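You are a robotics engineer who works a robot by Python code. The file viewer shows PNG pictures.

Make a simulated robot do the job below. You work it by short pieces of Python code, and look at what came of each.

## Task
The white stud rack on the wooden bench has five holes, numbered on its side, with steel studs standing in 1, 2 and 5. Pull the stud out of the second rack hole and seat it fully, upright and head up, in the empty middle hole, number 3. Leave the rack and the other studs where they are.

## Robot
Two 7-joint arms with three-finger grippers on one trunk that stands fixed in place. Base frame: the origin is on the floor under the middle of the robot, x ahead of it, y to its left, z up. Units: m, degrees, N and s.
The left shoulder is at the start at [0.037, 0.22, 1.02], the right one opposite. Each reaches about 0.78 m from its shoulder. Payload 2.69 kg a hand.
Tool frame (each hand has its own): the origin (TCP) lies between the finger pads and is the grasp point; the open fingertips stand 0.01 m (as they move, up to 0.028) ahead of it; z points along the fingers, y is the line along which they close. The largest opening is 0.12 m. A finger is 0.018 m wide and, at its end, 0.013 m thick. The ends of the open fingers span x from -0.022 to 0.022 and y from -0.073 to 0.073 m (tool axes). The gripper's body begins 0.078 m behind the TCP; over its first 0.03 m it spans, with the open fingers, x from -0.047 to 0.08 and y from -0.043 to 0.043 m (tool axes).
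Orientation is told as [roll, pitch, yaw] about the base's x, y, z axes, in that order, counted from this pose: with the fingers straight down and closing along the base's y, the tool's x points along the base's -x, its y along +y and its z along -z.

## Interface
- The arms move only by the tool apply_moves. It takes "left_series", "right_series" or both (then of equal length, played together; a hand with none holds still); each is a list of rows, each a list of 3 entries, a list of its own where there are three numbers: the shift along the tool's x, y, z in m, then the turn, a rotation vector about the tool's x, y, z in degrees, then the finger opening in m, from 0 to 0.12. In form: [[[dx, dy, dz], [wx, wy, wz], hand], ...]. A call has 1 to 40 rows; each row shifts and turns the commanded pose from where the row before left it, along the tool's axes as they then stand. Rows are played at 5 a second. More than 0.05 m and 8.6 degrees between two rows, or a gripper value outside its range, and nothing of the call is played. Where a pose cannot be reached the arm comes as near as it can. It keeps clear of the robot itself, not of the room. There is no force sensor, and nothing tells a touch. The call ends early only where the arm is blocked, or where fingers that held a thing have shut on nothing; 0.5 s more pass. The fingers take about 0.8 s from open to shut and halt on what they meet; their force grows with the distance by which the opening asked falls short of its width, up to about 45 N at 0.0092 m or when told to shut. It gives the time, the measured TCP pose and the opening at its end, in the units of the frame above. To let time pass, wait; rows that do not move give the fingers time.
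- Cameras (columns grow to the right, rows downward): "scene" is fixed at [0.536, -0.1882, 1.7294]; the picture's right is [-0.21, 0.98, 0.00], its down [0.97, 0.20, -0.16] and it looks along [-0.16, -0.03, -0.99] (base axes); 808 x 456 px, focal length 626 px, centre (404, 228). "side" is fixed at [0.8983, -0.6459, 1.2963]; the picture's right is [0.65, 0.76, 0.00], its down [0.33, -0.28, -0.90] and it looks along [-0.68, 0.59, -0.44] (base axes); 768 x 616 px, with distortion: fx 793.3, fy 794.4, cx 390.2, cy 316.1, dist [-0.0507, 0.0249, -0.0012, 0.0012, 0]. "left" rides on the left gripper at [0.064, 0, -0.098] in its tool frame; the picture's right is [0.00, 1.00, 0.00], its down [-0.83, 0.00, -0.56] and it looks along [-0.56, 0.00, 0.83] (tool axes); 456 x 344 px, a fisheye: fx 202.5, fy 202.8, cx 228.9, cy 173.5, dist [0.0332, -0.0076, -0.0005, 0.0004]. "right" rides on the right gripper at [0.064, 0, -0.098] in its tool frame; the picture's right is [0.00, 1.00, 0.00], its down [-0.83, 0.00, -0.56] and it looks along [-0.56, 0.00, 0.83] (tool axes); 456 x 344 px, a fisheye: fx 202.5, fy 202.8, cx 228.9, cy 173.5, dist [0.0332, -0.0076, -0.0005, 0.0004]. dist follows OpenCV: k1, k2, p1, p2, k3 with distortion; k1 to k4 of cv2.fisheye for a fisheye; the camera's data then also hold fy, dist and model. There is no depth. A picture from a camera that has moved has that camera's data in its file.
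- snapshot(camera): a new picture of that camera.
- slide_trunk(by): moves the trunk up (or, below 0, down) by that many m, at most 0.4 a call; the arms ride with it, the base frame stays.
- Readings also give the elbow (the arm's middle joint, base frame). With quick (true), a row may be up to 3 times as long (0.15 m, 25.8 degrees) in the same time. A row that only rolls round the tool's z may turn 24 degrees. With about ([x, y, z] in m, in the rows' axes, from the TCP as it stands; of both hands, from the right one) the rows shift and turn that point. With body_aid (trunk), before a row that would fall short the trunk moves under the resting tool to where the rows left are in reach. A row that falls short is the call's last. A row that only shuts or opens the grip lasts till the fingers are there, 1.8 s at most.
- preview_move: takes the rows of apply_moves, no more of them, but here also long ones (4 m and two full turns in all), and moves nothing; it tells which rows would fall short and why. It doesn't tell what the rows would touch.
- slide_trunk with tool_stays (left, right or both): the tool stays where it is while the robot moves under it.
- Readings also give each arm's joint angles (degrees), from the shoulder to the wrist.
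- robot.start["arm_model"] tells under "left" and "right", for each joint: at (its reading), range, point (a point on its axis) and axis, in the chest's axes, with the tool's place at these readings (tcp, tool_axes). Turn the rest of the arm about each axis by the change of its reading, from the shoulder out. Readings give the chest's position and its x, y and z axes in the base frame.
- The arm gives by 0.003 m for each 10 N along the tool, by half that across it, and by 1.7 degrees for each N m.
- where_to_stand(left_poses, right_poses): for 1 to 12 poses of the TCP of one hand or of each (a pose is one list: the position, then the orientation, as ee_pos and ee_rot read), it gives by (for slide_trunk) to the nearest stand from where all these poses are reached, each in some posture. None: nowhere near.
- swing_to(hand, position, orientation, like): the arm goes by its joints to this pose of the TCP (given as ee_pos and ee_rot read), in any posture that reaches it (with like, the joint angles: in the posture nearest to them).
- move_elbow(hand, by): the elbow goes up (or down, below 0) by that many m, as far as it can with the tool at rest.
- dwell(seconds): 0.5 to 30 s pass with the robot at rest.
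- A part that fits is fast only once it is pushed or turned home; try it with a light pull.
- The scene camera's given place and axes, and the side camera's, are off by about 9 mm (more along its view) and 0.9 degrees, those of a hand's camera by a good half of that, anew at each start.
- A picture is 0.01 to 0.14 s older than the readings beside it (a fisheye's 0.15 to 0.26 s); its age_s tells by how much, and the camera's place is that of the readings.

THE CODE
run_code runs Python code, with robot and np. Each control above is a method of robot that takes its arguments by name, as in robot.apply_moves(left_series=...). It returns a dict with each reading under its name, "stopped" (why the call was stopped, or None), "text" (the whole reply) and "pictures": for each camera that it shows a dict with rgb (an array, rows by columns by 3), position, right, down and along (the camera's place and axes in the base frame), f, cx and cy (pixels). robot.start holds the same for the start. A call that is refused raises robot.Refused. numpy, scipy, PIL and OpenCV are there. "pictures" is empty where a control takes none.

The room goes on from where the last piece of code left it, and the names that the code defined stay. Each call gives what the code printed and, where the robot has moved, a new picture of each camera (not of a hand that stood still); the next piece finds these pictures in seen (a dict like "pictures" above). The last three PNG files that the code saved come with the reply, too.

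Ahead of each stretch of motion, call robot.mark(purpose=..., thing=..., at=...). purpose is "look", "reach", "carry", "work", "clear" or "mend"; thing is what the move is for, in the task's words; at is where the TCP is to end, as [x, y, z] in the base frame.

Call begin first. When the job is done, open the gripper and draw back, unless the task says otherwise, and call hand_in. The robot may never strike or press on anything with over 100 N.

Request:
begin()

```text
The code runs in /workdir/runs/start0.
t: 0.0
left_ee_pos: [0.2812, -0.005, 1.1357]
left_ee_rot: [-0.1, 0.0, 0.0]
left_gripper_width: 0.1202
left_joint angles: [169.6, 8.5, 82.1, 77.9, -32.4, -103.4, 72.5]
left_elbow: [0.1885, 0.2342, 1.2692]
right_ee_pos: [0.328, -0.3642, 1.1676]
right_ee_rot: [0.1, 0.0, -0.1]
right_gripper_width: 0.1198
right_joint angles: [169.6, -15.7, -76.4, 70.3, 36.4, -112.3, -58.6]
right_elbow: [0.1908, -0.1693, 1.2616]
trunk travel left (down, up): [-0.386, 0.052]
chest position: [0.0188, 0.0001, 1.0277]
chest axes: [[0.9388, -0.0002, -0.3444], [0.0002, 1.0, 0.0], [0.3444, -0.0001, 0.9388]]
at 0 s; pictures: scene, right, left, side
```

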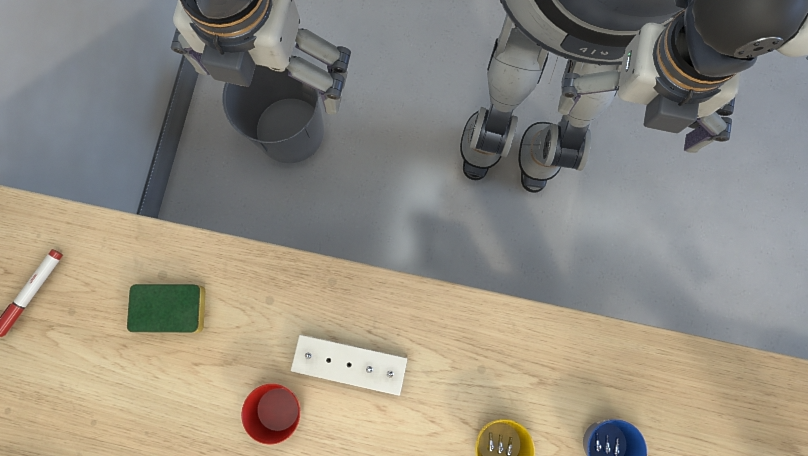

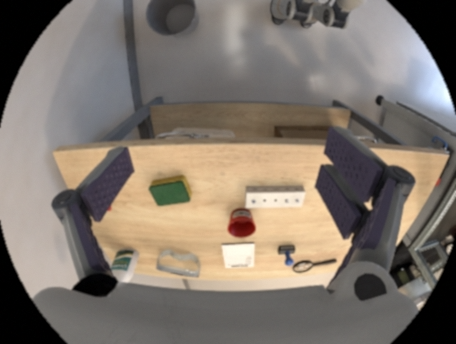

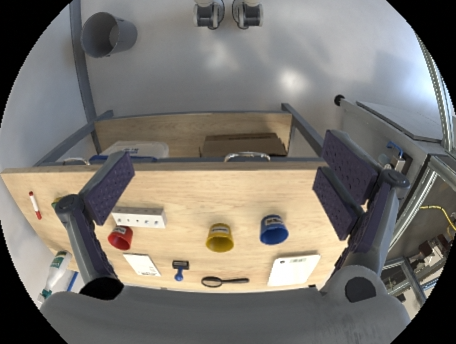

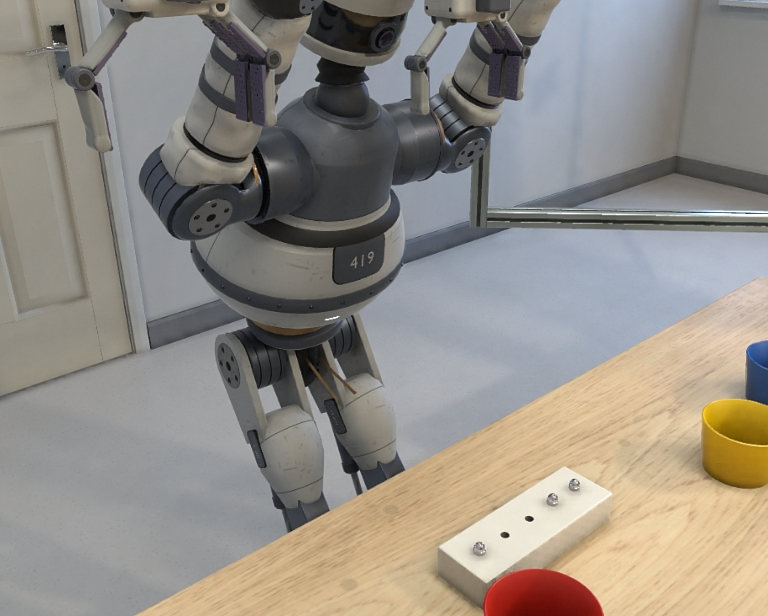

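```python
import cv2, json
from PIL import Image
S=robot.start
print(S.keys())
for k,v in S['pictures'].items():
    print(k,{a:(b if a!='rgb' else b.shape) for a,b in v.items()})
print(S['arm_model'])
def crop(p,box,s,name):
    im=Image.fromarray(p['rgb']).crop(box); im=im.resize((im.width*s,im.height*s),Image.BICUBIC); im.save(name)
P=S['pictures']
crop(P['scene'],(280,320,420,410),8,'a.png')
crop(P['side'],(425,450,625,616),6,'b.png')
crop(P['right'],(230,170,320,225),12,'c.png')
```

```text
dict_keys(['stopped', 'text', 't', 'left_ee_pos', 'left_ee_rot', 'left_gripper_width', 'left_joint angles', 'left_elbow', 'right_ee_pos', 'right_ee_rot', 'right_gripper_width', 'right_joint angles', 'right_elbow', 'trunk travel left (down, up)', 'chest position', 'chest axes', 'pictures', 'arm_model'])
scene {'position': array([ 0.536 , -0.1882,  1.7294]), 'right': array([-0.2072,  0.9783,  0.    ]), 'down': array([ 0.9656,  0.2045, -0.1608]), 'along': array([-0.1573, -0.0333, -0.987 ]), 'f': 626.4, 'cx': 404.0, 'cy': 228.0, 'age_s': 0.087, 'rgb': (456, 808, 3)}
right {'position': array([ 0.2658, -0.3651,  1.2667]), 'right': array([-0.0025,  1.    , -0.001 ]), 'down': array([0.8308, 0.0026, 0.5567]), 'along': array([ 5.567e-01,  5.000e-04, -8.308e-01]), 'f': 202.5, 'cx': 228.9, 'cy': 173.5, 'fy': 202.8, 'dist': array([ 0.0332, -0.0076, -0.0005,  0.0004]), 'model': 'fisheye', 'age_s': 0.208, 'rgb': (344, 456, 3)}
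left {'position': array([ 0.2179, -0.004 ,  1.233 ]), 'right': array([ 0.0031,  1.    , -0.0018]), 'down': array([ 0.8309, -0.0017,  0.5563]), 'along': array([ 0.5563, -0.0032, -0.8309]), 'f': 202.5, 'cx': 228.9, 'cy': 173.5, 'fy': 202.8, 'dist': array([ 0.0332, -0.0076, -0.0005,  0.0004]), 'model': 'fisheye', 'age_s': 0.226, 'rgb': (344, 456, 3)}
side {'position': array([ 0.8983, -0.6459,  1.2963]), 'right': array([0.6511, 0.759 , 0.    ]), 'down': array([ 0.3303, -0.2834, -0.9003]), 'along': array([-0.6833,  0.5862, -0.4352]), 'f': 793.3, 'cx': 390.2, 'cy': 316.1, 'fy': 794.4, 'dist': array([-0.0507,  0.0249, -0.0012,  0.0012,  0.    ]), 'model': 'radial', 'age_s': 0.079, 'rgb': (616, 768, 3)}
{'left': {'at': [169.61, 8.48, 82.08, 77.93, -32.4, -103.39, 72.45], 'range': [[-66.0, 170.0], [-23.0, 147.0], [-147.0, 147.0], [2.0, 144.0], [-164.0, 164.0], [-115.0, 115.0], [-172.0, 172.0]], 'point': [[0.02, 0.1542, 0.0], [0.02, 0.2202, 0.0], [0.0356, 0.2331, 0.085], [0.0765, 0.2354, 0.2867], [0.0973, 0.1655, 0.3404], [0.1331, -0.0039, 0.3988], [0.1521, -0.004, 0.3472]], 'axis': [[0.0, -1.0, 0.0], [-0.9836, 0.0, 0.1803], [-0.1783, -0.1474, -0.9729], [0.9706, 0.1363, -0.1986], [-0.1956, 0.9271, -0.3197], [-0.8948, -0.3021, -0.3288], [-0.3452, 0.001, 0.9385]], 'slides': [False, False, False, False, False, False, False], 'tcp': [0.2092, -0.0041, 0.192], 'tool_axes': [[-0.9385, -0.0007, -0.3452], [-0.0003, 1.0, -0.0012], [0.3452, -0.001, -0.9385]]}, 'right': {'at': [169.6, -15.65, -76.39, 70.27, 36.38, -112.32, -58.62], 'range': [[-66.0, 170.0], [-23.0, 147.0], [-147.0, 147.0], [2.0, 144.0], [-164.0, 164.0], [-115.0, 115.0], [-172.0, 172.0]], 'point': [[0.02, -0.1542, 0.0], [0.02, -0.2202, 0.0], [0.0352, -0.1967, 0.0827], [0.0785, -0.1682, 0.2819], [0.1081, -0.22, 0.35], [0.1668,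 -0.3644, 0.4455], [0.1858, -0.3644, 0.3939]], 'axis': [[0.0, -1.0, 0.0], [0.9836, 0.0, -0.1806], [0.1739, 0.2698, 0.9471], [0.9445, 0.2266, -0.2379], [0.3211, -0.7899, 0.5224], [-0.8016, -0.5204, -0.2941], [0.3445, -0.0001, -0.9388]], 'slides': [False, False, False, False, False, False, False], 'tcp': [0.2428, -0.3644, 0.2386], 'tool_axes': [[-0.9388, 0.0002, -0.3445], [0.0003, 1.0, 0.0], [0.3445, -0.0001, -0.9388]]}}
at 0 s; pictures: a.png, b.png, c.png
```

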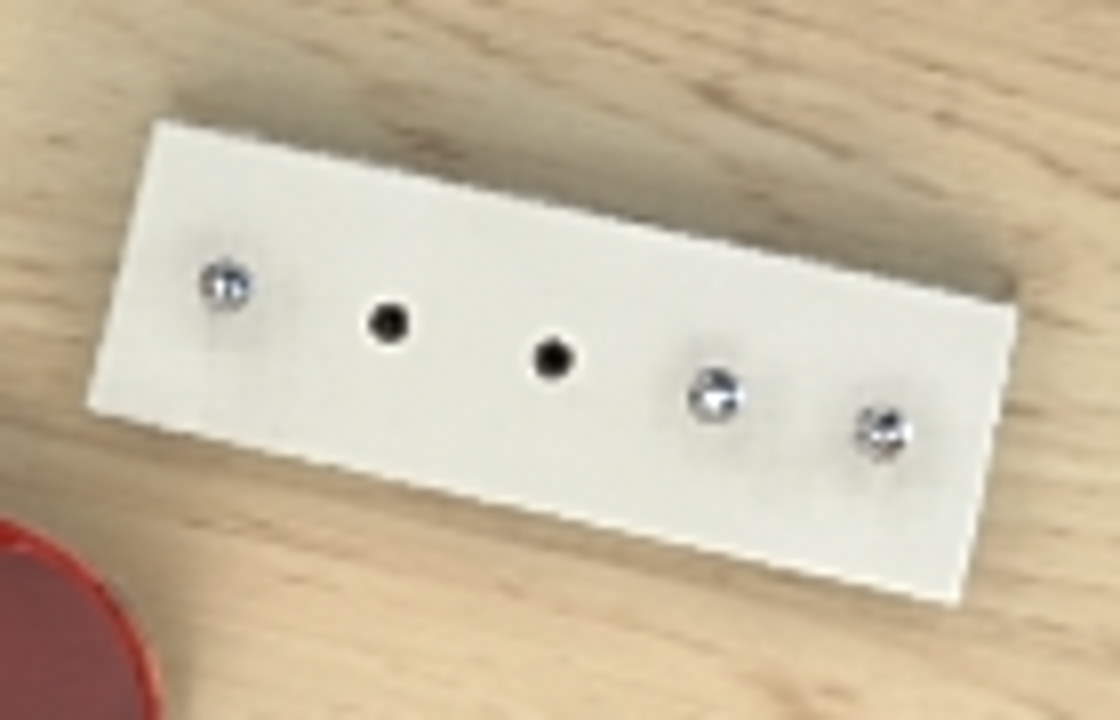

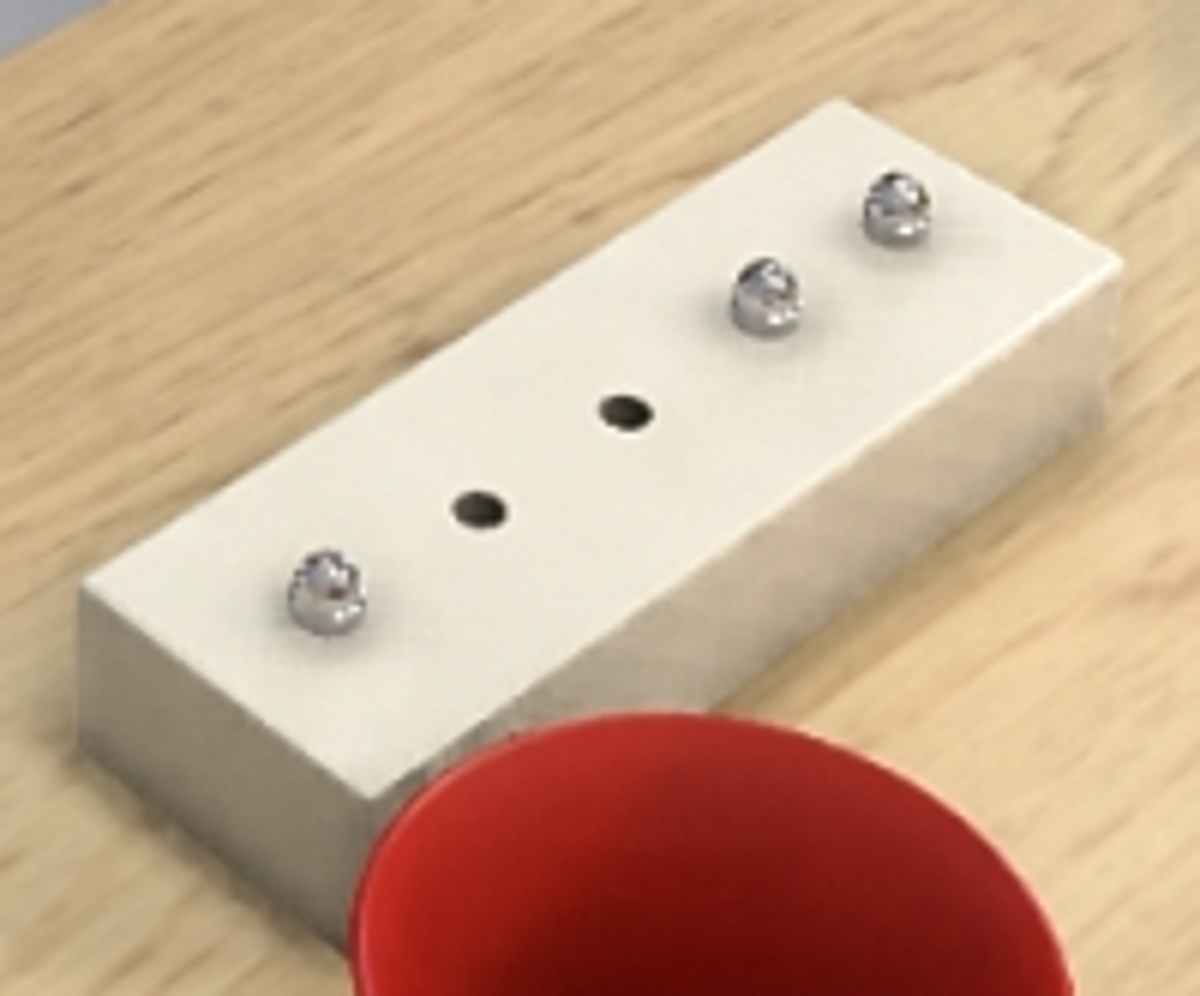

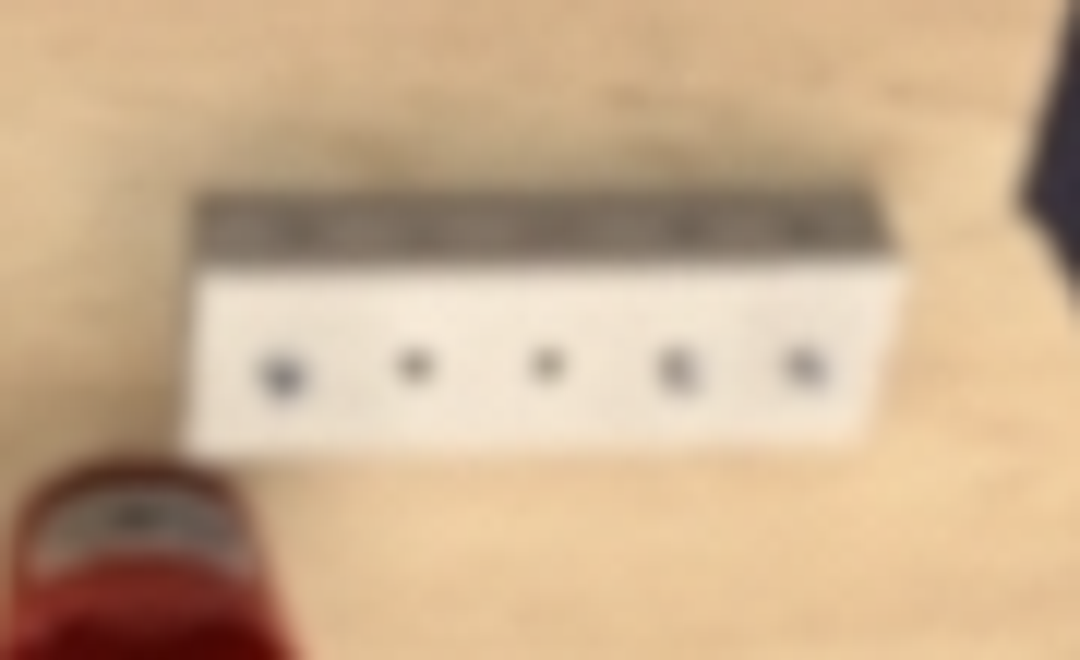

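```python
from scipy.spatial.transform import Rotation as Rot
from scipy.optimize import least_squares
np.set_printoptions(precision=4,suppress=True,linewidth=150)
def Kof(p): return np.array([[p['f'],0,p['cx']],[0,p.get('fy',p['f']),p['cy']],[0,0,1.]])
def Rof(p):
    R=np.array([p['right'],p['down'],p['along']]).T
    U,_,V=np.linalg.svd(R); return U@V
def camray(p,uv):
    uv=np.array(uv,float).reshape(-1,1,2);K=Kof(p)
    if p.get('model')=='fisheye': n=cv2.fisheye.undistortPoints(uv,K,np.array(p['dist']))
    elif p.get('model')=='radial': n=cv2.undistortPoints(uv,K,np.array(p['dist']))
    else: n=cv2.undistortPoints(uv,K,None)
    n=np.c_[n.reshape(-1,2),np.ones(len(uv))]
    return n/np.linalg.norm(n,axis=1)[:,None]
def ray(p,uv): return (Rof(p)@camray(p,uv).T).T[0]
def camproj(p,Xc):
    Xc=np.array(Xc,float).reshape(-1,1,3);K=Kof(p);z=np.zeros(3)
    if p.get('model')=='fisheye': u,_=cv2.fisheye.projectPoints(Xc,z,z,K,np.array(p['dist']))
    else: u,_=cv2.projectPoints(Xc,z,z,K,np.array(p['dist']) if 'dist' in p else None)
    return u.reshape(-1,2)
def proj(p,X): return camproj(p,(np.array(X,float).reshape(-1,3)-p['position'])@Rof(p))
def tri(obs):
    A=np.zeros((3,3));b=np.zeros(3)
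    for p,uv in obs:
        d=ray(p,uv);M=np.eye(3)-np.outer(d,d);A+=M;b+=M@p['position']
    X=np.linalg.solve(A,b)
    return X,[np.linalg.norm(np.cross(X-p['position'],ray(p,uv))) for p,uv in obs]
def onz(p,uv,z):
    d=ray(p,uv);return p['position']+d*(z-p['position'][2])/d[2]
def un(box,s,uv): return (np.array(uv)+.5)/s-.5+np.array(box[:2])
sc={k:un((280,320),8,v) for k,v in dict(h3=(552,358),h4=(388,322),s5=(226,285),s2=(715,395),s1=(882,432),nr=(157,118),nl=(1020,307),fl=(958,606),fr=(86,406)).items()}
sd={k:un((425,450),6,v) for k,v in dict(h3=(626,412),h4=(480,509),s5=(327,580),s2=(767,287),s1=(897,201),nr=(80,584),nl=(836,96),fl=(1124,262),fr=(370,800)).items()}
rt={k:un((230,170),12,v) for k,v in dict(h3=(547,365),h4=(414,367),s5=(283,378),s2=(680,372),s1=(805,368),nr=(200,270),nl=(905,260),fl=(865,445),fr=(187,458)).items()}
for k in sc:
    print(k,tri([(P['scene'],sc[k]),(P['side'],sd[k])]), tri([(P['scene'],sc[k]),(P['side'],sd[k]),(P['right'],rt[k])])[0])
crop(P['left'],(95,195,185,250),12,'a.png')
crop(P['side'],(40,0,300,170),4,'b.png')
crop(P['left'],(0,0,456,344),3,'c.png')
```

```text
h3 (array([ 0.5971, -0.2486,  0.8858]), [np.float64(0.0029673913775709617), np.float64(0.0029673913775709083)]) [ 0.5979 -0.2488  0.8878]
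h4 (array([ 0.5969, -0.2764,  0.8853]), [np.float64(0.0028598625208127054), np.float64(0.002859862520812606)]) [ 0.5979 -0.2769  0.8876]
s5 (array([ 0.5962, -0.3036,  0.889 ]), [np.float64(0.00262495194866243), np.float64(0.0026249519486622867)]) [ 0.5973 -0.3043  0.8914]
s2 (array([ 0.5971, -0.2208,  0.8915]), [np.float64(0.003059495198776735), np.float64(0.003059495198776824)]) [ 0.5973 -0.2207  0.8924]
s1 (array([ 0.5971, -0.193 ,  0.8916]), [np.float64(0.002968393542345922), np.float64(0.002968393542345964)]) [ 0.5973 -0.1928  0.8923]
nr (array([ 0.5722, -0.3221,  0.8829]), [np.float64(0.0023434320886568582), np.float64(0.00234343208865674)]) [ 0.5734 -0.3227  0.8853]
nl (array([ 0.573 , -0.175 ,  0.8871]), [np.float64(0.0029495607647681277), np.float64(0.002949560764768055)]) [ 0.5729 -0.1744  0.8872]
fl (array([ 0.6221, -0.1751,  0.8868]), [np.float64(0.0030373574286884546), np.float64(0.00303735742868849)]) [ 0.6224 -0.1741  0.8888]
fr (array([ 0.6208, -0.3222,  0.883 ]), [np.float64(0.003073289526149417), np.float64(0.0030732895261493683)]) [ 0.6225 -0.323   0.8871]
at 0 s; pictures: a.png, b.png, c.png
```

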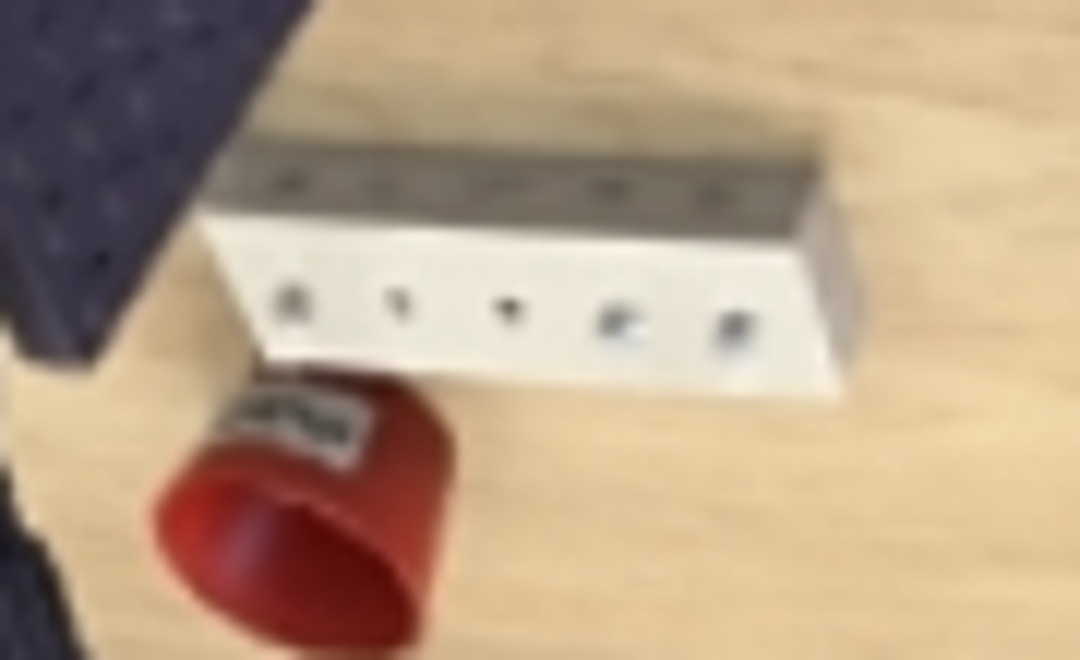

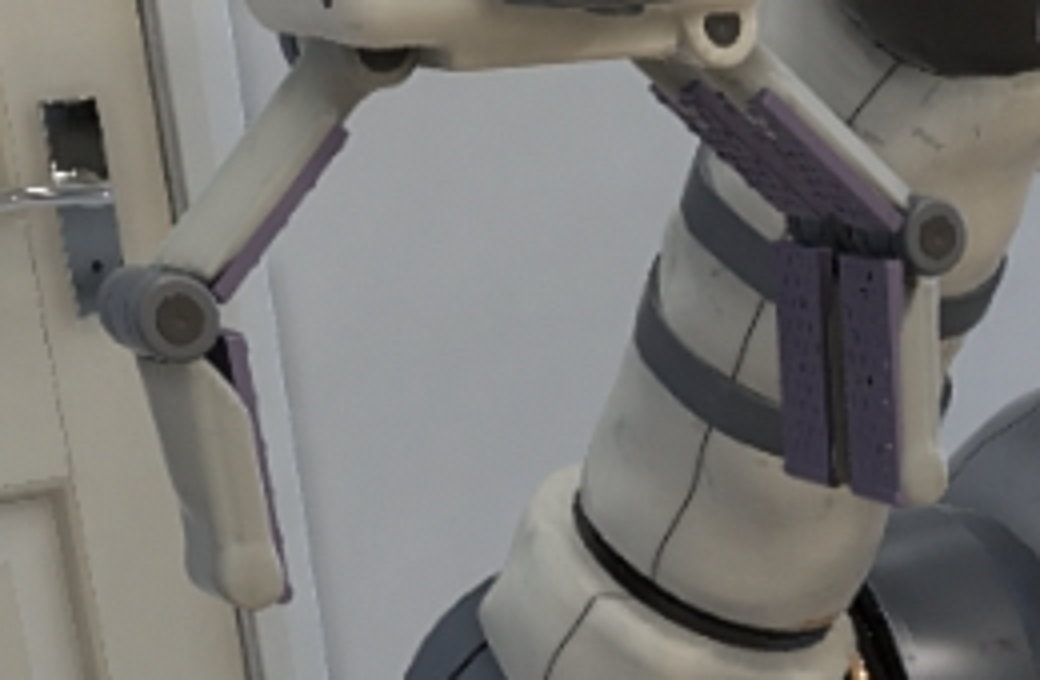

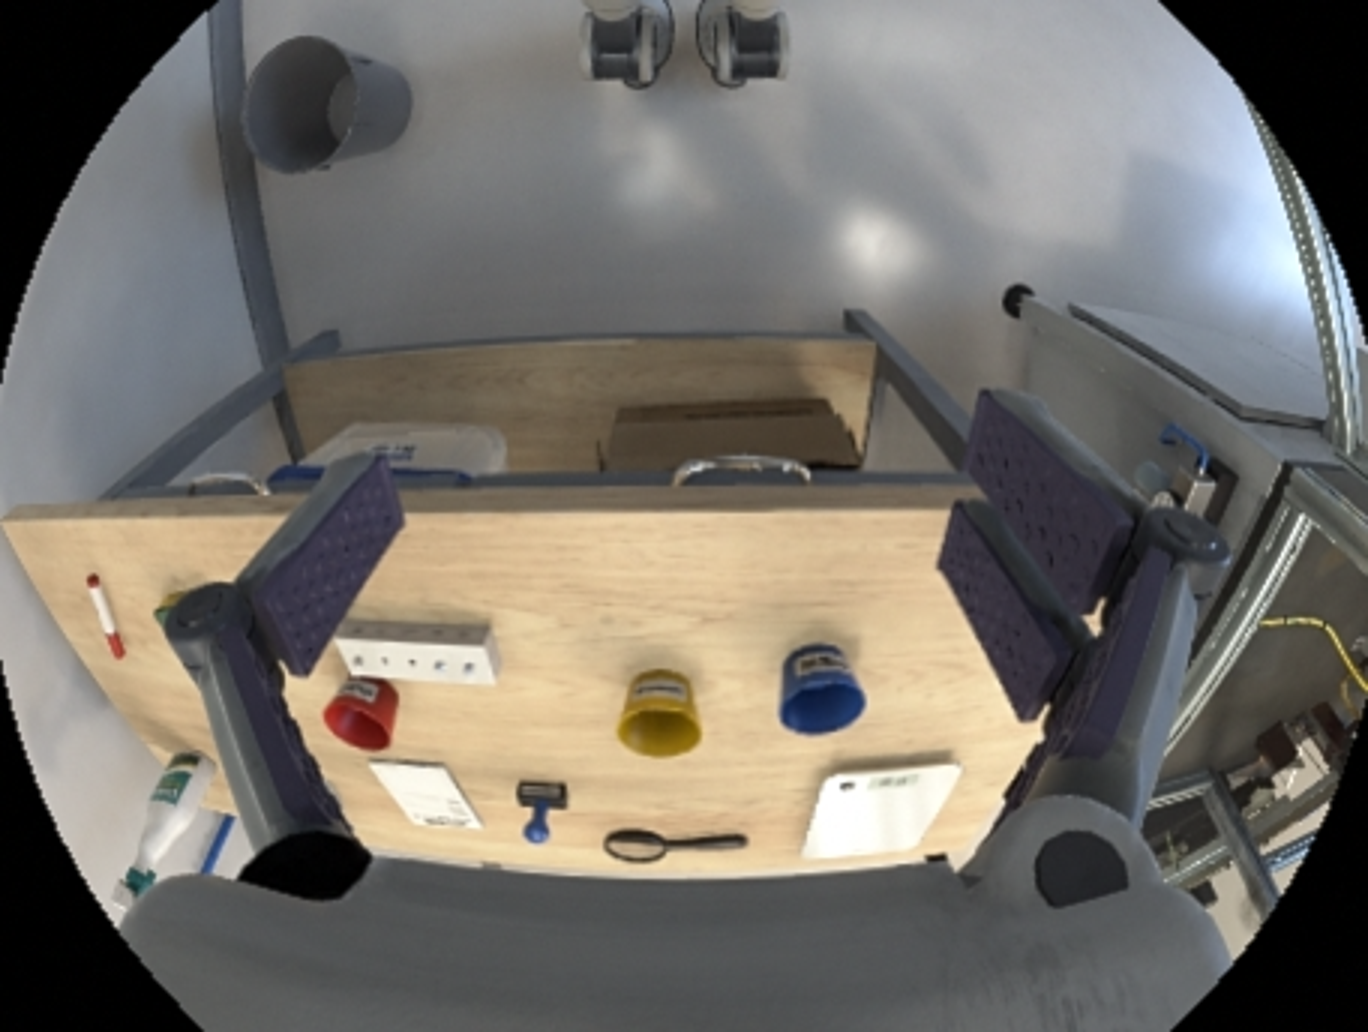

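```python
for yaw in [0,45,90,105,125,-45,-90,-105,-125,180]:
    r=robot.where_to_stand(right_poses=[[0.597,-0.221,0.915,0,0,yaw],[0.597,-0.221,0.98,0,0,yaw],[0.597,-0.249,0.98,0,0,yaw],[0.597,-0.249,0.915,0,0,yaw]])
    print(yaw,r['text'])
# finger geometry from left cam
camR=np.array([[0,1,0],[-0.8308,0,-0.5565],[-0.5565,0,0.8308]]).T; camT=np.array([0.064,0,-0.098])
def toolray(p,uv): return camR@camray(p,uv)[0]
for nm,uv,y in [('th1',(383,456),-.06),('th2',(405,522),-.06),('fa1',(981,390),.06),('fa2',(964,468),.06),('fb1',(955,502),.06),('fb2',(937,565),.06),('fa_base',(1090,615),.06),('fb_base',(1022,718),.06)]:
    d=toolray(P['left'],un((0,0),3,uv)); print(nm,camT+d*y/d[1])
ims=[robot.snapshot(camera='side')['pictures']['side']['rgb'].astype(float) for i in range(6)]
print(np.std(ims,axis=0).mean())
side0=dict(P['side']);side0['rgb']=np.mean(ims,axis=0).round().astype(np.uint8)
crop(side0,(515,470,590,530),14,'a.png')
crop(side0,(462,522,522,567),16,'b.png')
crop(P['scene'],(460,405,660,456),7,'c.png')
```

```text
0 by: None
45 by: None
90 by: None
105 by: None
125 by: None
-45 by: None
-90 by: None
-105 by: None
-125 by: None
180 by: None
th1 [ 0.0135 -0.06    0.0006]
th2 [-0.0031 -0.06    0.002 ]
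fa1 [0.0231 0.06   0.0114]
fa2 [0.005  0.06   0.0109]
fb1 [-0.0038  0.06    0.011 ]
fb2 [-0.0218  0.06    0.0112]
fa_base [ 0.0092  0.06   -0.0413]
fb_base [-0.0183  0.06   -0.0384]
0.6873699360328145
at 0 s; pictures: scene, side, a.png, b.png, c.png
```

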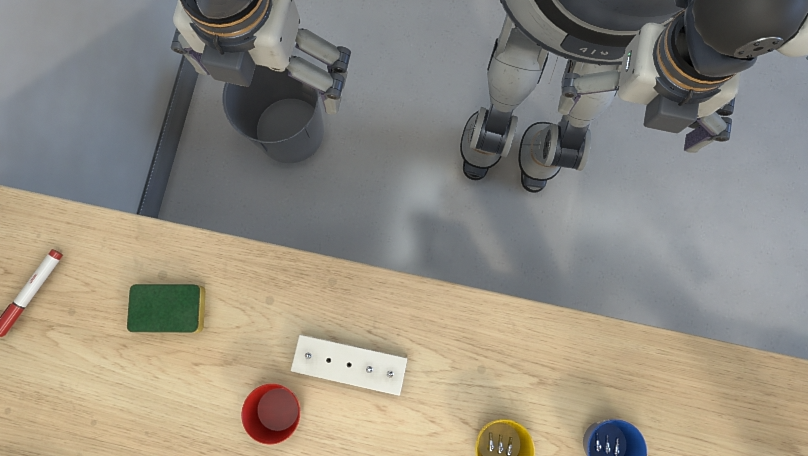

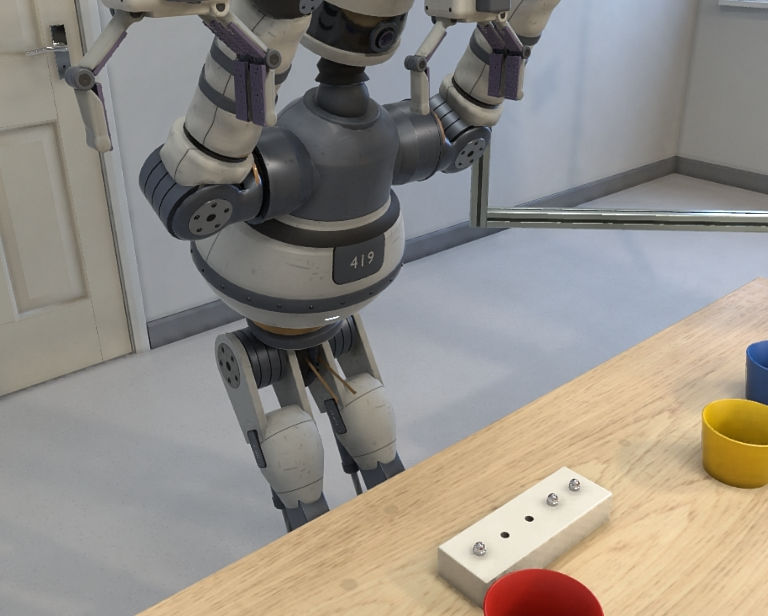

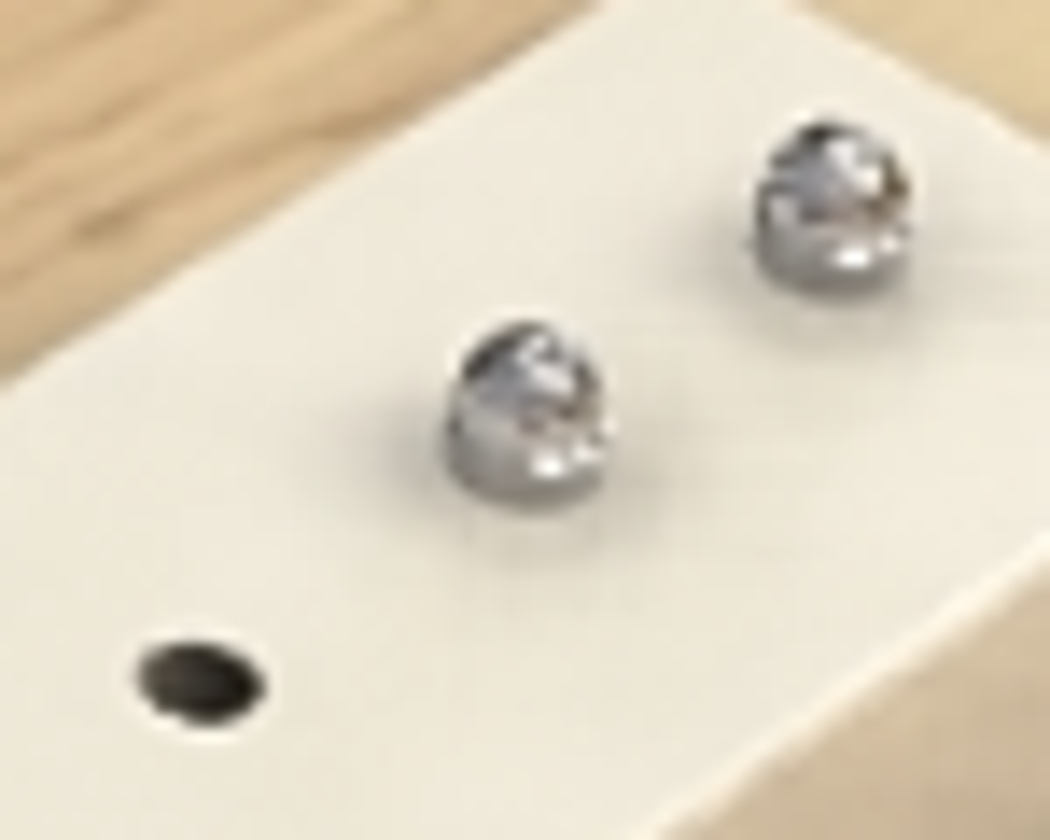

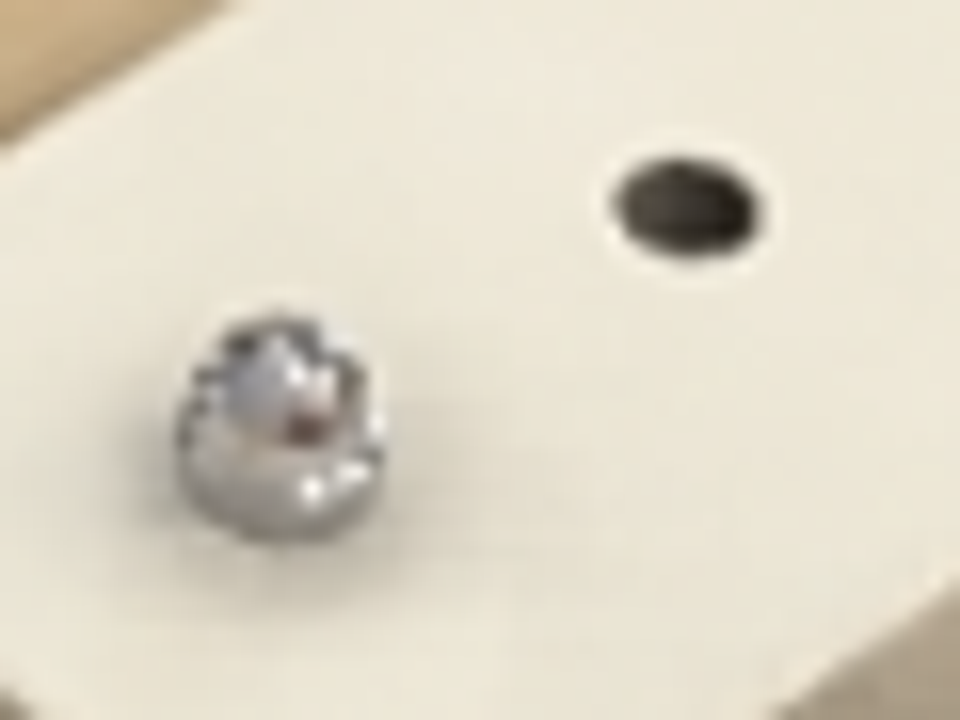

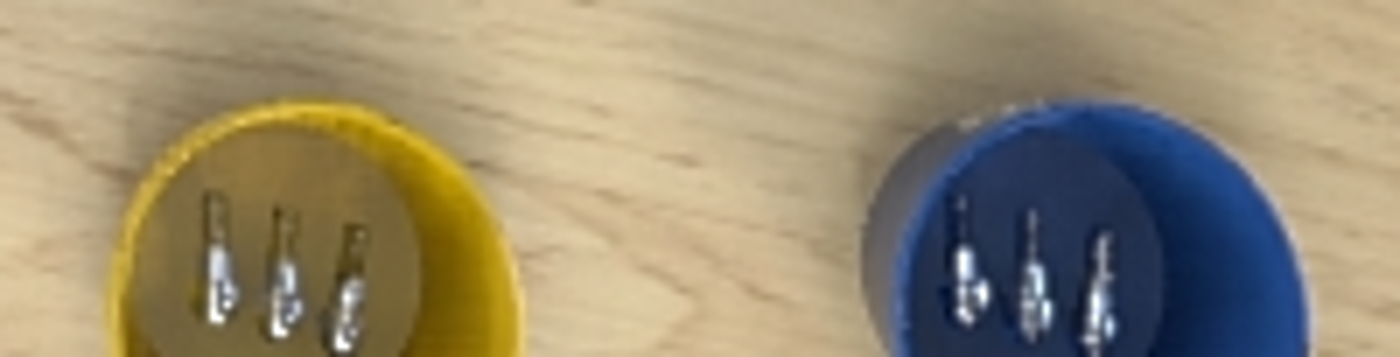

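```python
def Rtool(rpy): return Rot.from_euler('xyz',rpy,degrees=True).as_matrix()@np.diag([-1,1,-1.])
def rpyof(R): return Rot.from_matrix(R@np.diag([-1,1,-1.])).as_euler('xyz',degrees=True)
print(Rtool([0,-10,0]))
for pit in [0,-2,-4,-6,-8,-10,-12,-15,-20]:
    out=[]
    for z in [0.915,0.945,0.98]:
        r=robot.where_to_stand(right_poses=[[0.597,-0.221,z,0,pit,0],[0.597,-0.249,z,0,pit,0]])
        out.append(r['text'])
    print(pit,out)
p0=np.array(S['right_ee_pos']);R0=Rtool(S['right_ee_rot'])
def onerow(p0,R0,p1,R1,g): return [(R0.T@(np.array(p1)-p0)).tolist(),Rot.from_matrix(R0.T@R1).as_rotvec(degrees=True).tolist(),g]
for pit in [0,-5,-10,-15]:
    print(pit,robot.preview_move(right_series=[onerow(p0,R0,[0.597,-0.221,0.915],Rtool([0,pit,0]),0.03)])['text'])
```

```text
[[-0.9848  0.      0.1736]
 [ 0.      1.      0.    ]
 [-0.1736  0.     -0.9848]]
0 ['by: None', 'by: None', 'by: None']
-2 ['by: None', 'by: None', 'by: None']
-4 ['by: None', 'by: None', 'by: None']
-6 ['by: None', 'by: None', 'by: None']
-8 ['by: None', 'by: None', 'by: None']
-10 ['by: 0.0', 'by: None', 'by: None']
-12 ['by: 0.0', 'by: 0.0', 'by: None']
-15 ['by: 0.0', 'by: 0.0', 'by: 0.0']
-20 ['by: 0.0', 'by: 0.0', 'by: 0.0']
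0 right hand would fall short: row 1 (row 1: the arm is stretched; short by 0.014 m and 0.0 degrees; no clear posture reaches the last pose from here; it does with the tool turned by [0.0, -15.0, 0.0] degrees about the base axes; with body_aid the robot looks for a place from which the rows are in reach)
-5 every row is in reach
-10 every row is in reach
-15 every row is in reach
at 0 s; pictures: scene, side
```

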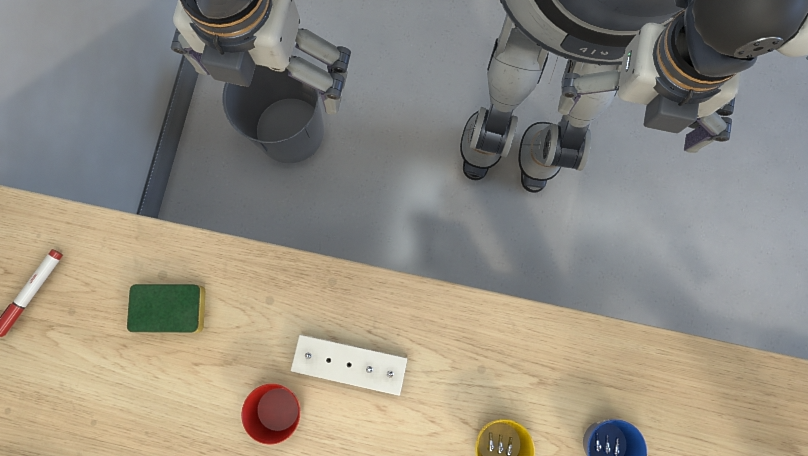

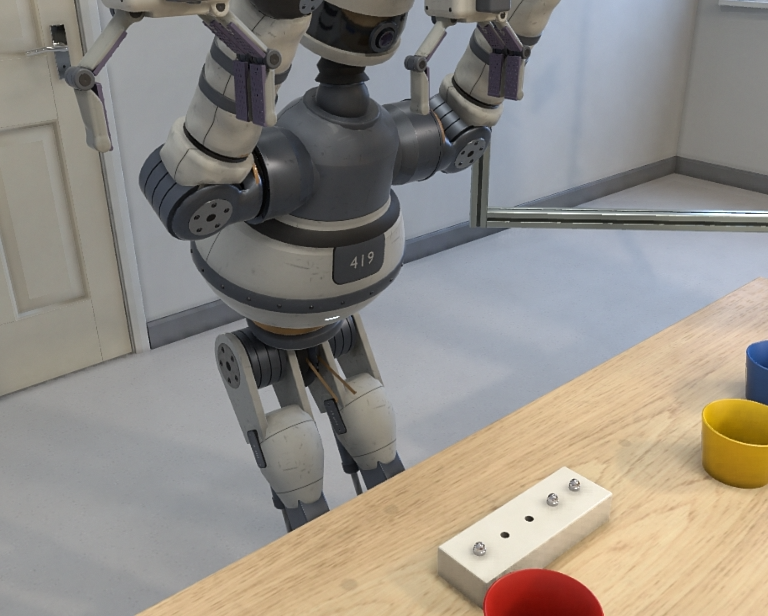

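```python
cmd={'p':np.array(S['right_ee_pos']),'R':Rtool([0,0,0]),'g':0.12}
log=[]
def rows_for(poses):
    p,R=cmd['p'],cmd['R'];rows=[]
    for (p1,R1,g) in poses:
        rows.append(onerow(p,R,p1,R1,float(g)));p,R=np.array(p1),R1
    return rows
def line(p1,R1=None,g=None,n=5):
    R1=cmd['R'] if R1 is None else R1; g=cmd['g'] if g is None else g
    w=Rot.from_matrix(cmd['R'].T@R1).as_rotvec();out=[]
    for i in range(1,n+1):
        t=i/n;s=t*t*(3-2*t)
        out.append((cmd['p']+(np.array(p1)-cmd['p'])*s,cmd['R']@Rot.from_rotvec(w*s).as_matrix(),cmd['g']+(g-cmd['g'])*min(1,t*1.2)))
    return out
def play(poses):
    r=robot.apply_moves(right_series=rows_for(poses))
    cmd['p'],cmd['R'],cmd['g']=np.array(poses[-1][0]),poses[-1][1],poses[-1][2]
    print(r['text']);print('cmd',cmd['p'],rpyof(cmd['R']),cmd['g'],'stopped',r['stopped'])
    log.append(r);return r
RG=Rtool([0,-5,0])
ps=line([0.568,-0.225,0.972],RG,0.016,12)
chk=ps+[(np.array(p),RG,0.016) for p in [[0.588,-0.221,0.937],[0.588,-0.221,0.916],[0.588,-0.221,0.947],[0.588,-0.249,0.947],[0.588,-0.249,0.916]]]
t=robot.preview_move(right_series=rows_for(chk))['text'];print(t)
if t.startswith('every'):
    robot.mark(purpose='reach',thing='stud in rack hole 2',at=[0.568,-0.225,0.972])
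    r=play(ps)
```

```text
every row is in reach
t: 2.9
left_ee_pos: [0.2813, -0.005, 1.1357]
left_ee_rot: [-0.1, -0.1, 0.0]
left_gripper_width: 0.1202
left_joint angles: [169.7, 8.5, 82.1, 77.9, -32.4, -103.4, 72.4]
left_elbow: [0.1885, 0.2342, 1.2692]
right_ee_pos: [0.5695, -0.2256, 0.9715]
right_ee_rot: [0.0, -4.8, -0.2]
right_gripper_width: 0.0156
right_joint angles: [143.0, -15.2, -46.6, 44.1, 46.6, -88.1, -17.3]
right_elbow: [0.2881, -0.1648, 1.1605]
right joints allow a turn about the tool's z of: [190.0, -170.0]
trunk travel left (down, up): [-0.386, 0.052]
chest position: [0.019, 0.0001, 1.0274]
chest axes: [[0.9385, 0.0, -0.3452], [0.0, 1.0, 0.0], [0.3452, 0.0, 0.9385]]
cmd [ 0.568 -0.225  0.972] [ 0. -5.  0.] 0.016 stopped None
at 3 s; pictures: scene, right, side
```

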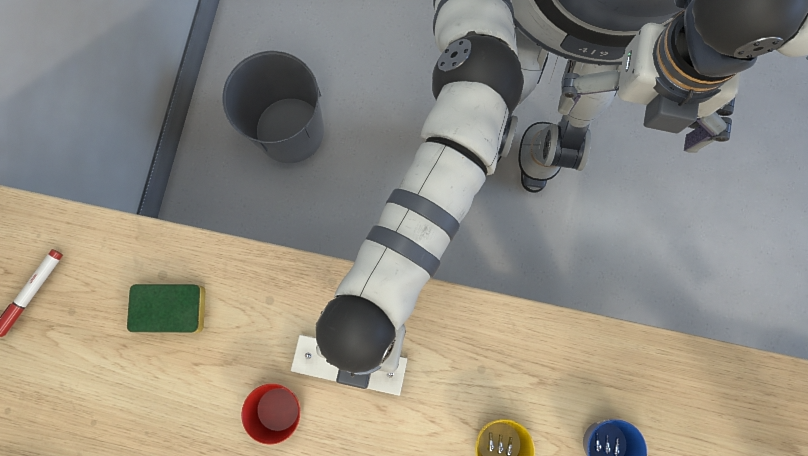

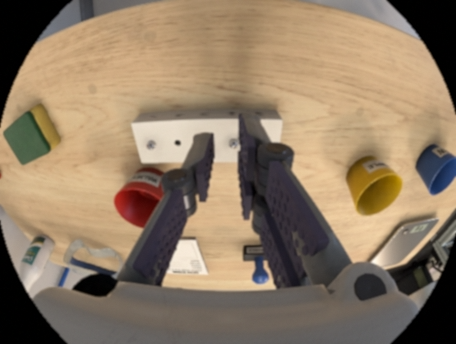

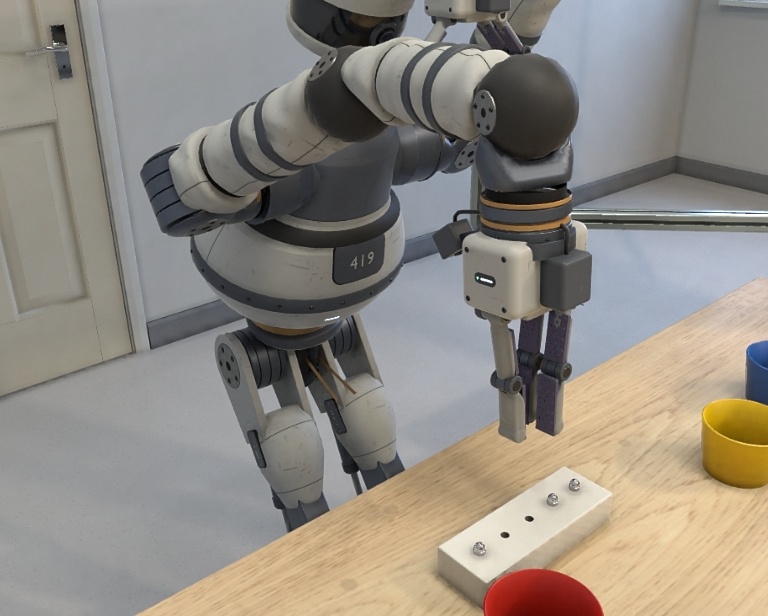

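```python
def snap(c,n=4):
    rs=[robot.snapshot(camera=c) for i in range(n)]
    p=dict(rs[-1]['pictures'][c]);p['rgb']=np.mean([r['pictures'][c]['rgb'].astype(float) for r in rs],axis=0).round().astype(np.uint8)
    p['reading']={k:v for k,v in rs[-1].items() if k!='pictures'}
    return p
def cropg(p,box,s,name,gam=1.0):
    a=(255*(p['rgb']/255.)**gam).astype(np.uint8)
    im=Image.fromarray(a).crop(box); im=im.resize((im.width*s,im.height*s),Image.BICUBIC); im.save(name)
H1=snap('right');D1=snap('side')
print({k:v for k,v in H1.items() if k!='rgb'})
cropg(H1,(120,95,300,230),8,'a.png',0.75)
cropg(D1,(480,360,590,455),11,'b.png',0.8)
cropg(P['right'],(40,110,420,260),4,'c.png',0.75)
```

```text
{'position': array([ 0.4963, -0.2244,  1.0637]), 'right': array([-0.0019,  1.    , -0.0003]), 'down': array([0.7824, 0.0017, 0.6228]), 'along': array([ 0.6228,  0.0009, -0.7824]), 'f': 202.5, 'cx': 228.9, 'cy': 173.5, 'fy': 202.8, 'dist': array([ 0.0332, -0.0076, -0.0005,  0.0004]), 'model': 'fisheye', 'age_s': 0.233, 'reading': {'stopped': None, 'text': 'taken', 'taken': ''}}
at 3 s; pictures: a.png, b.png, c.png
```

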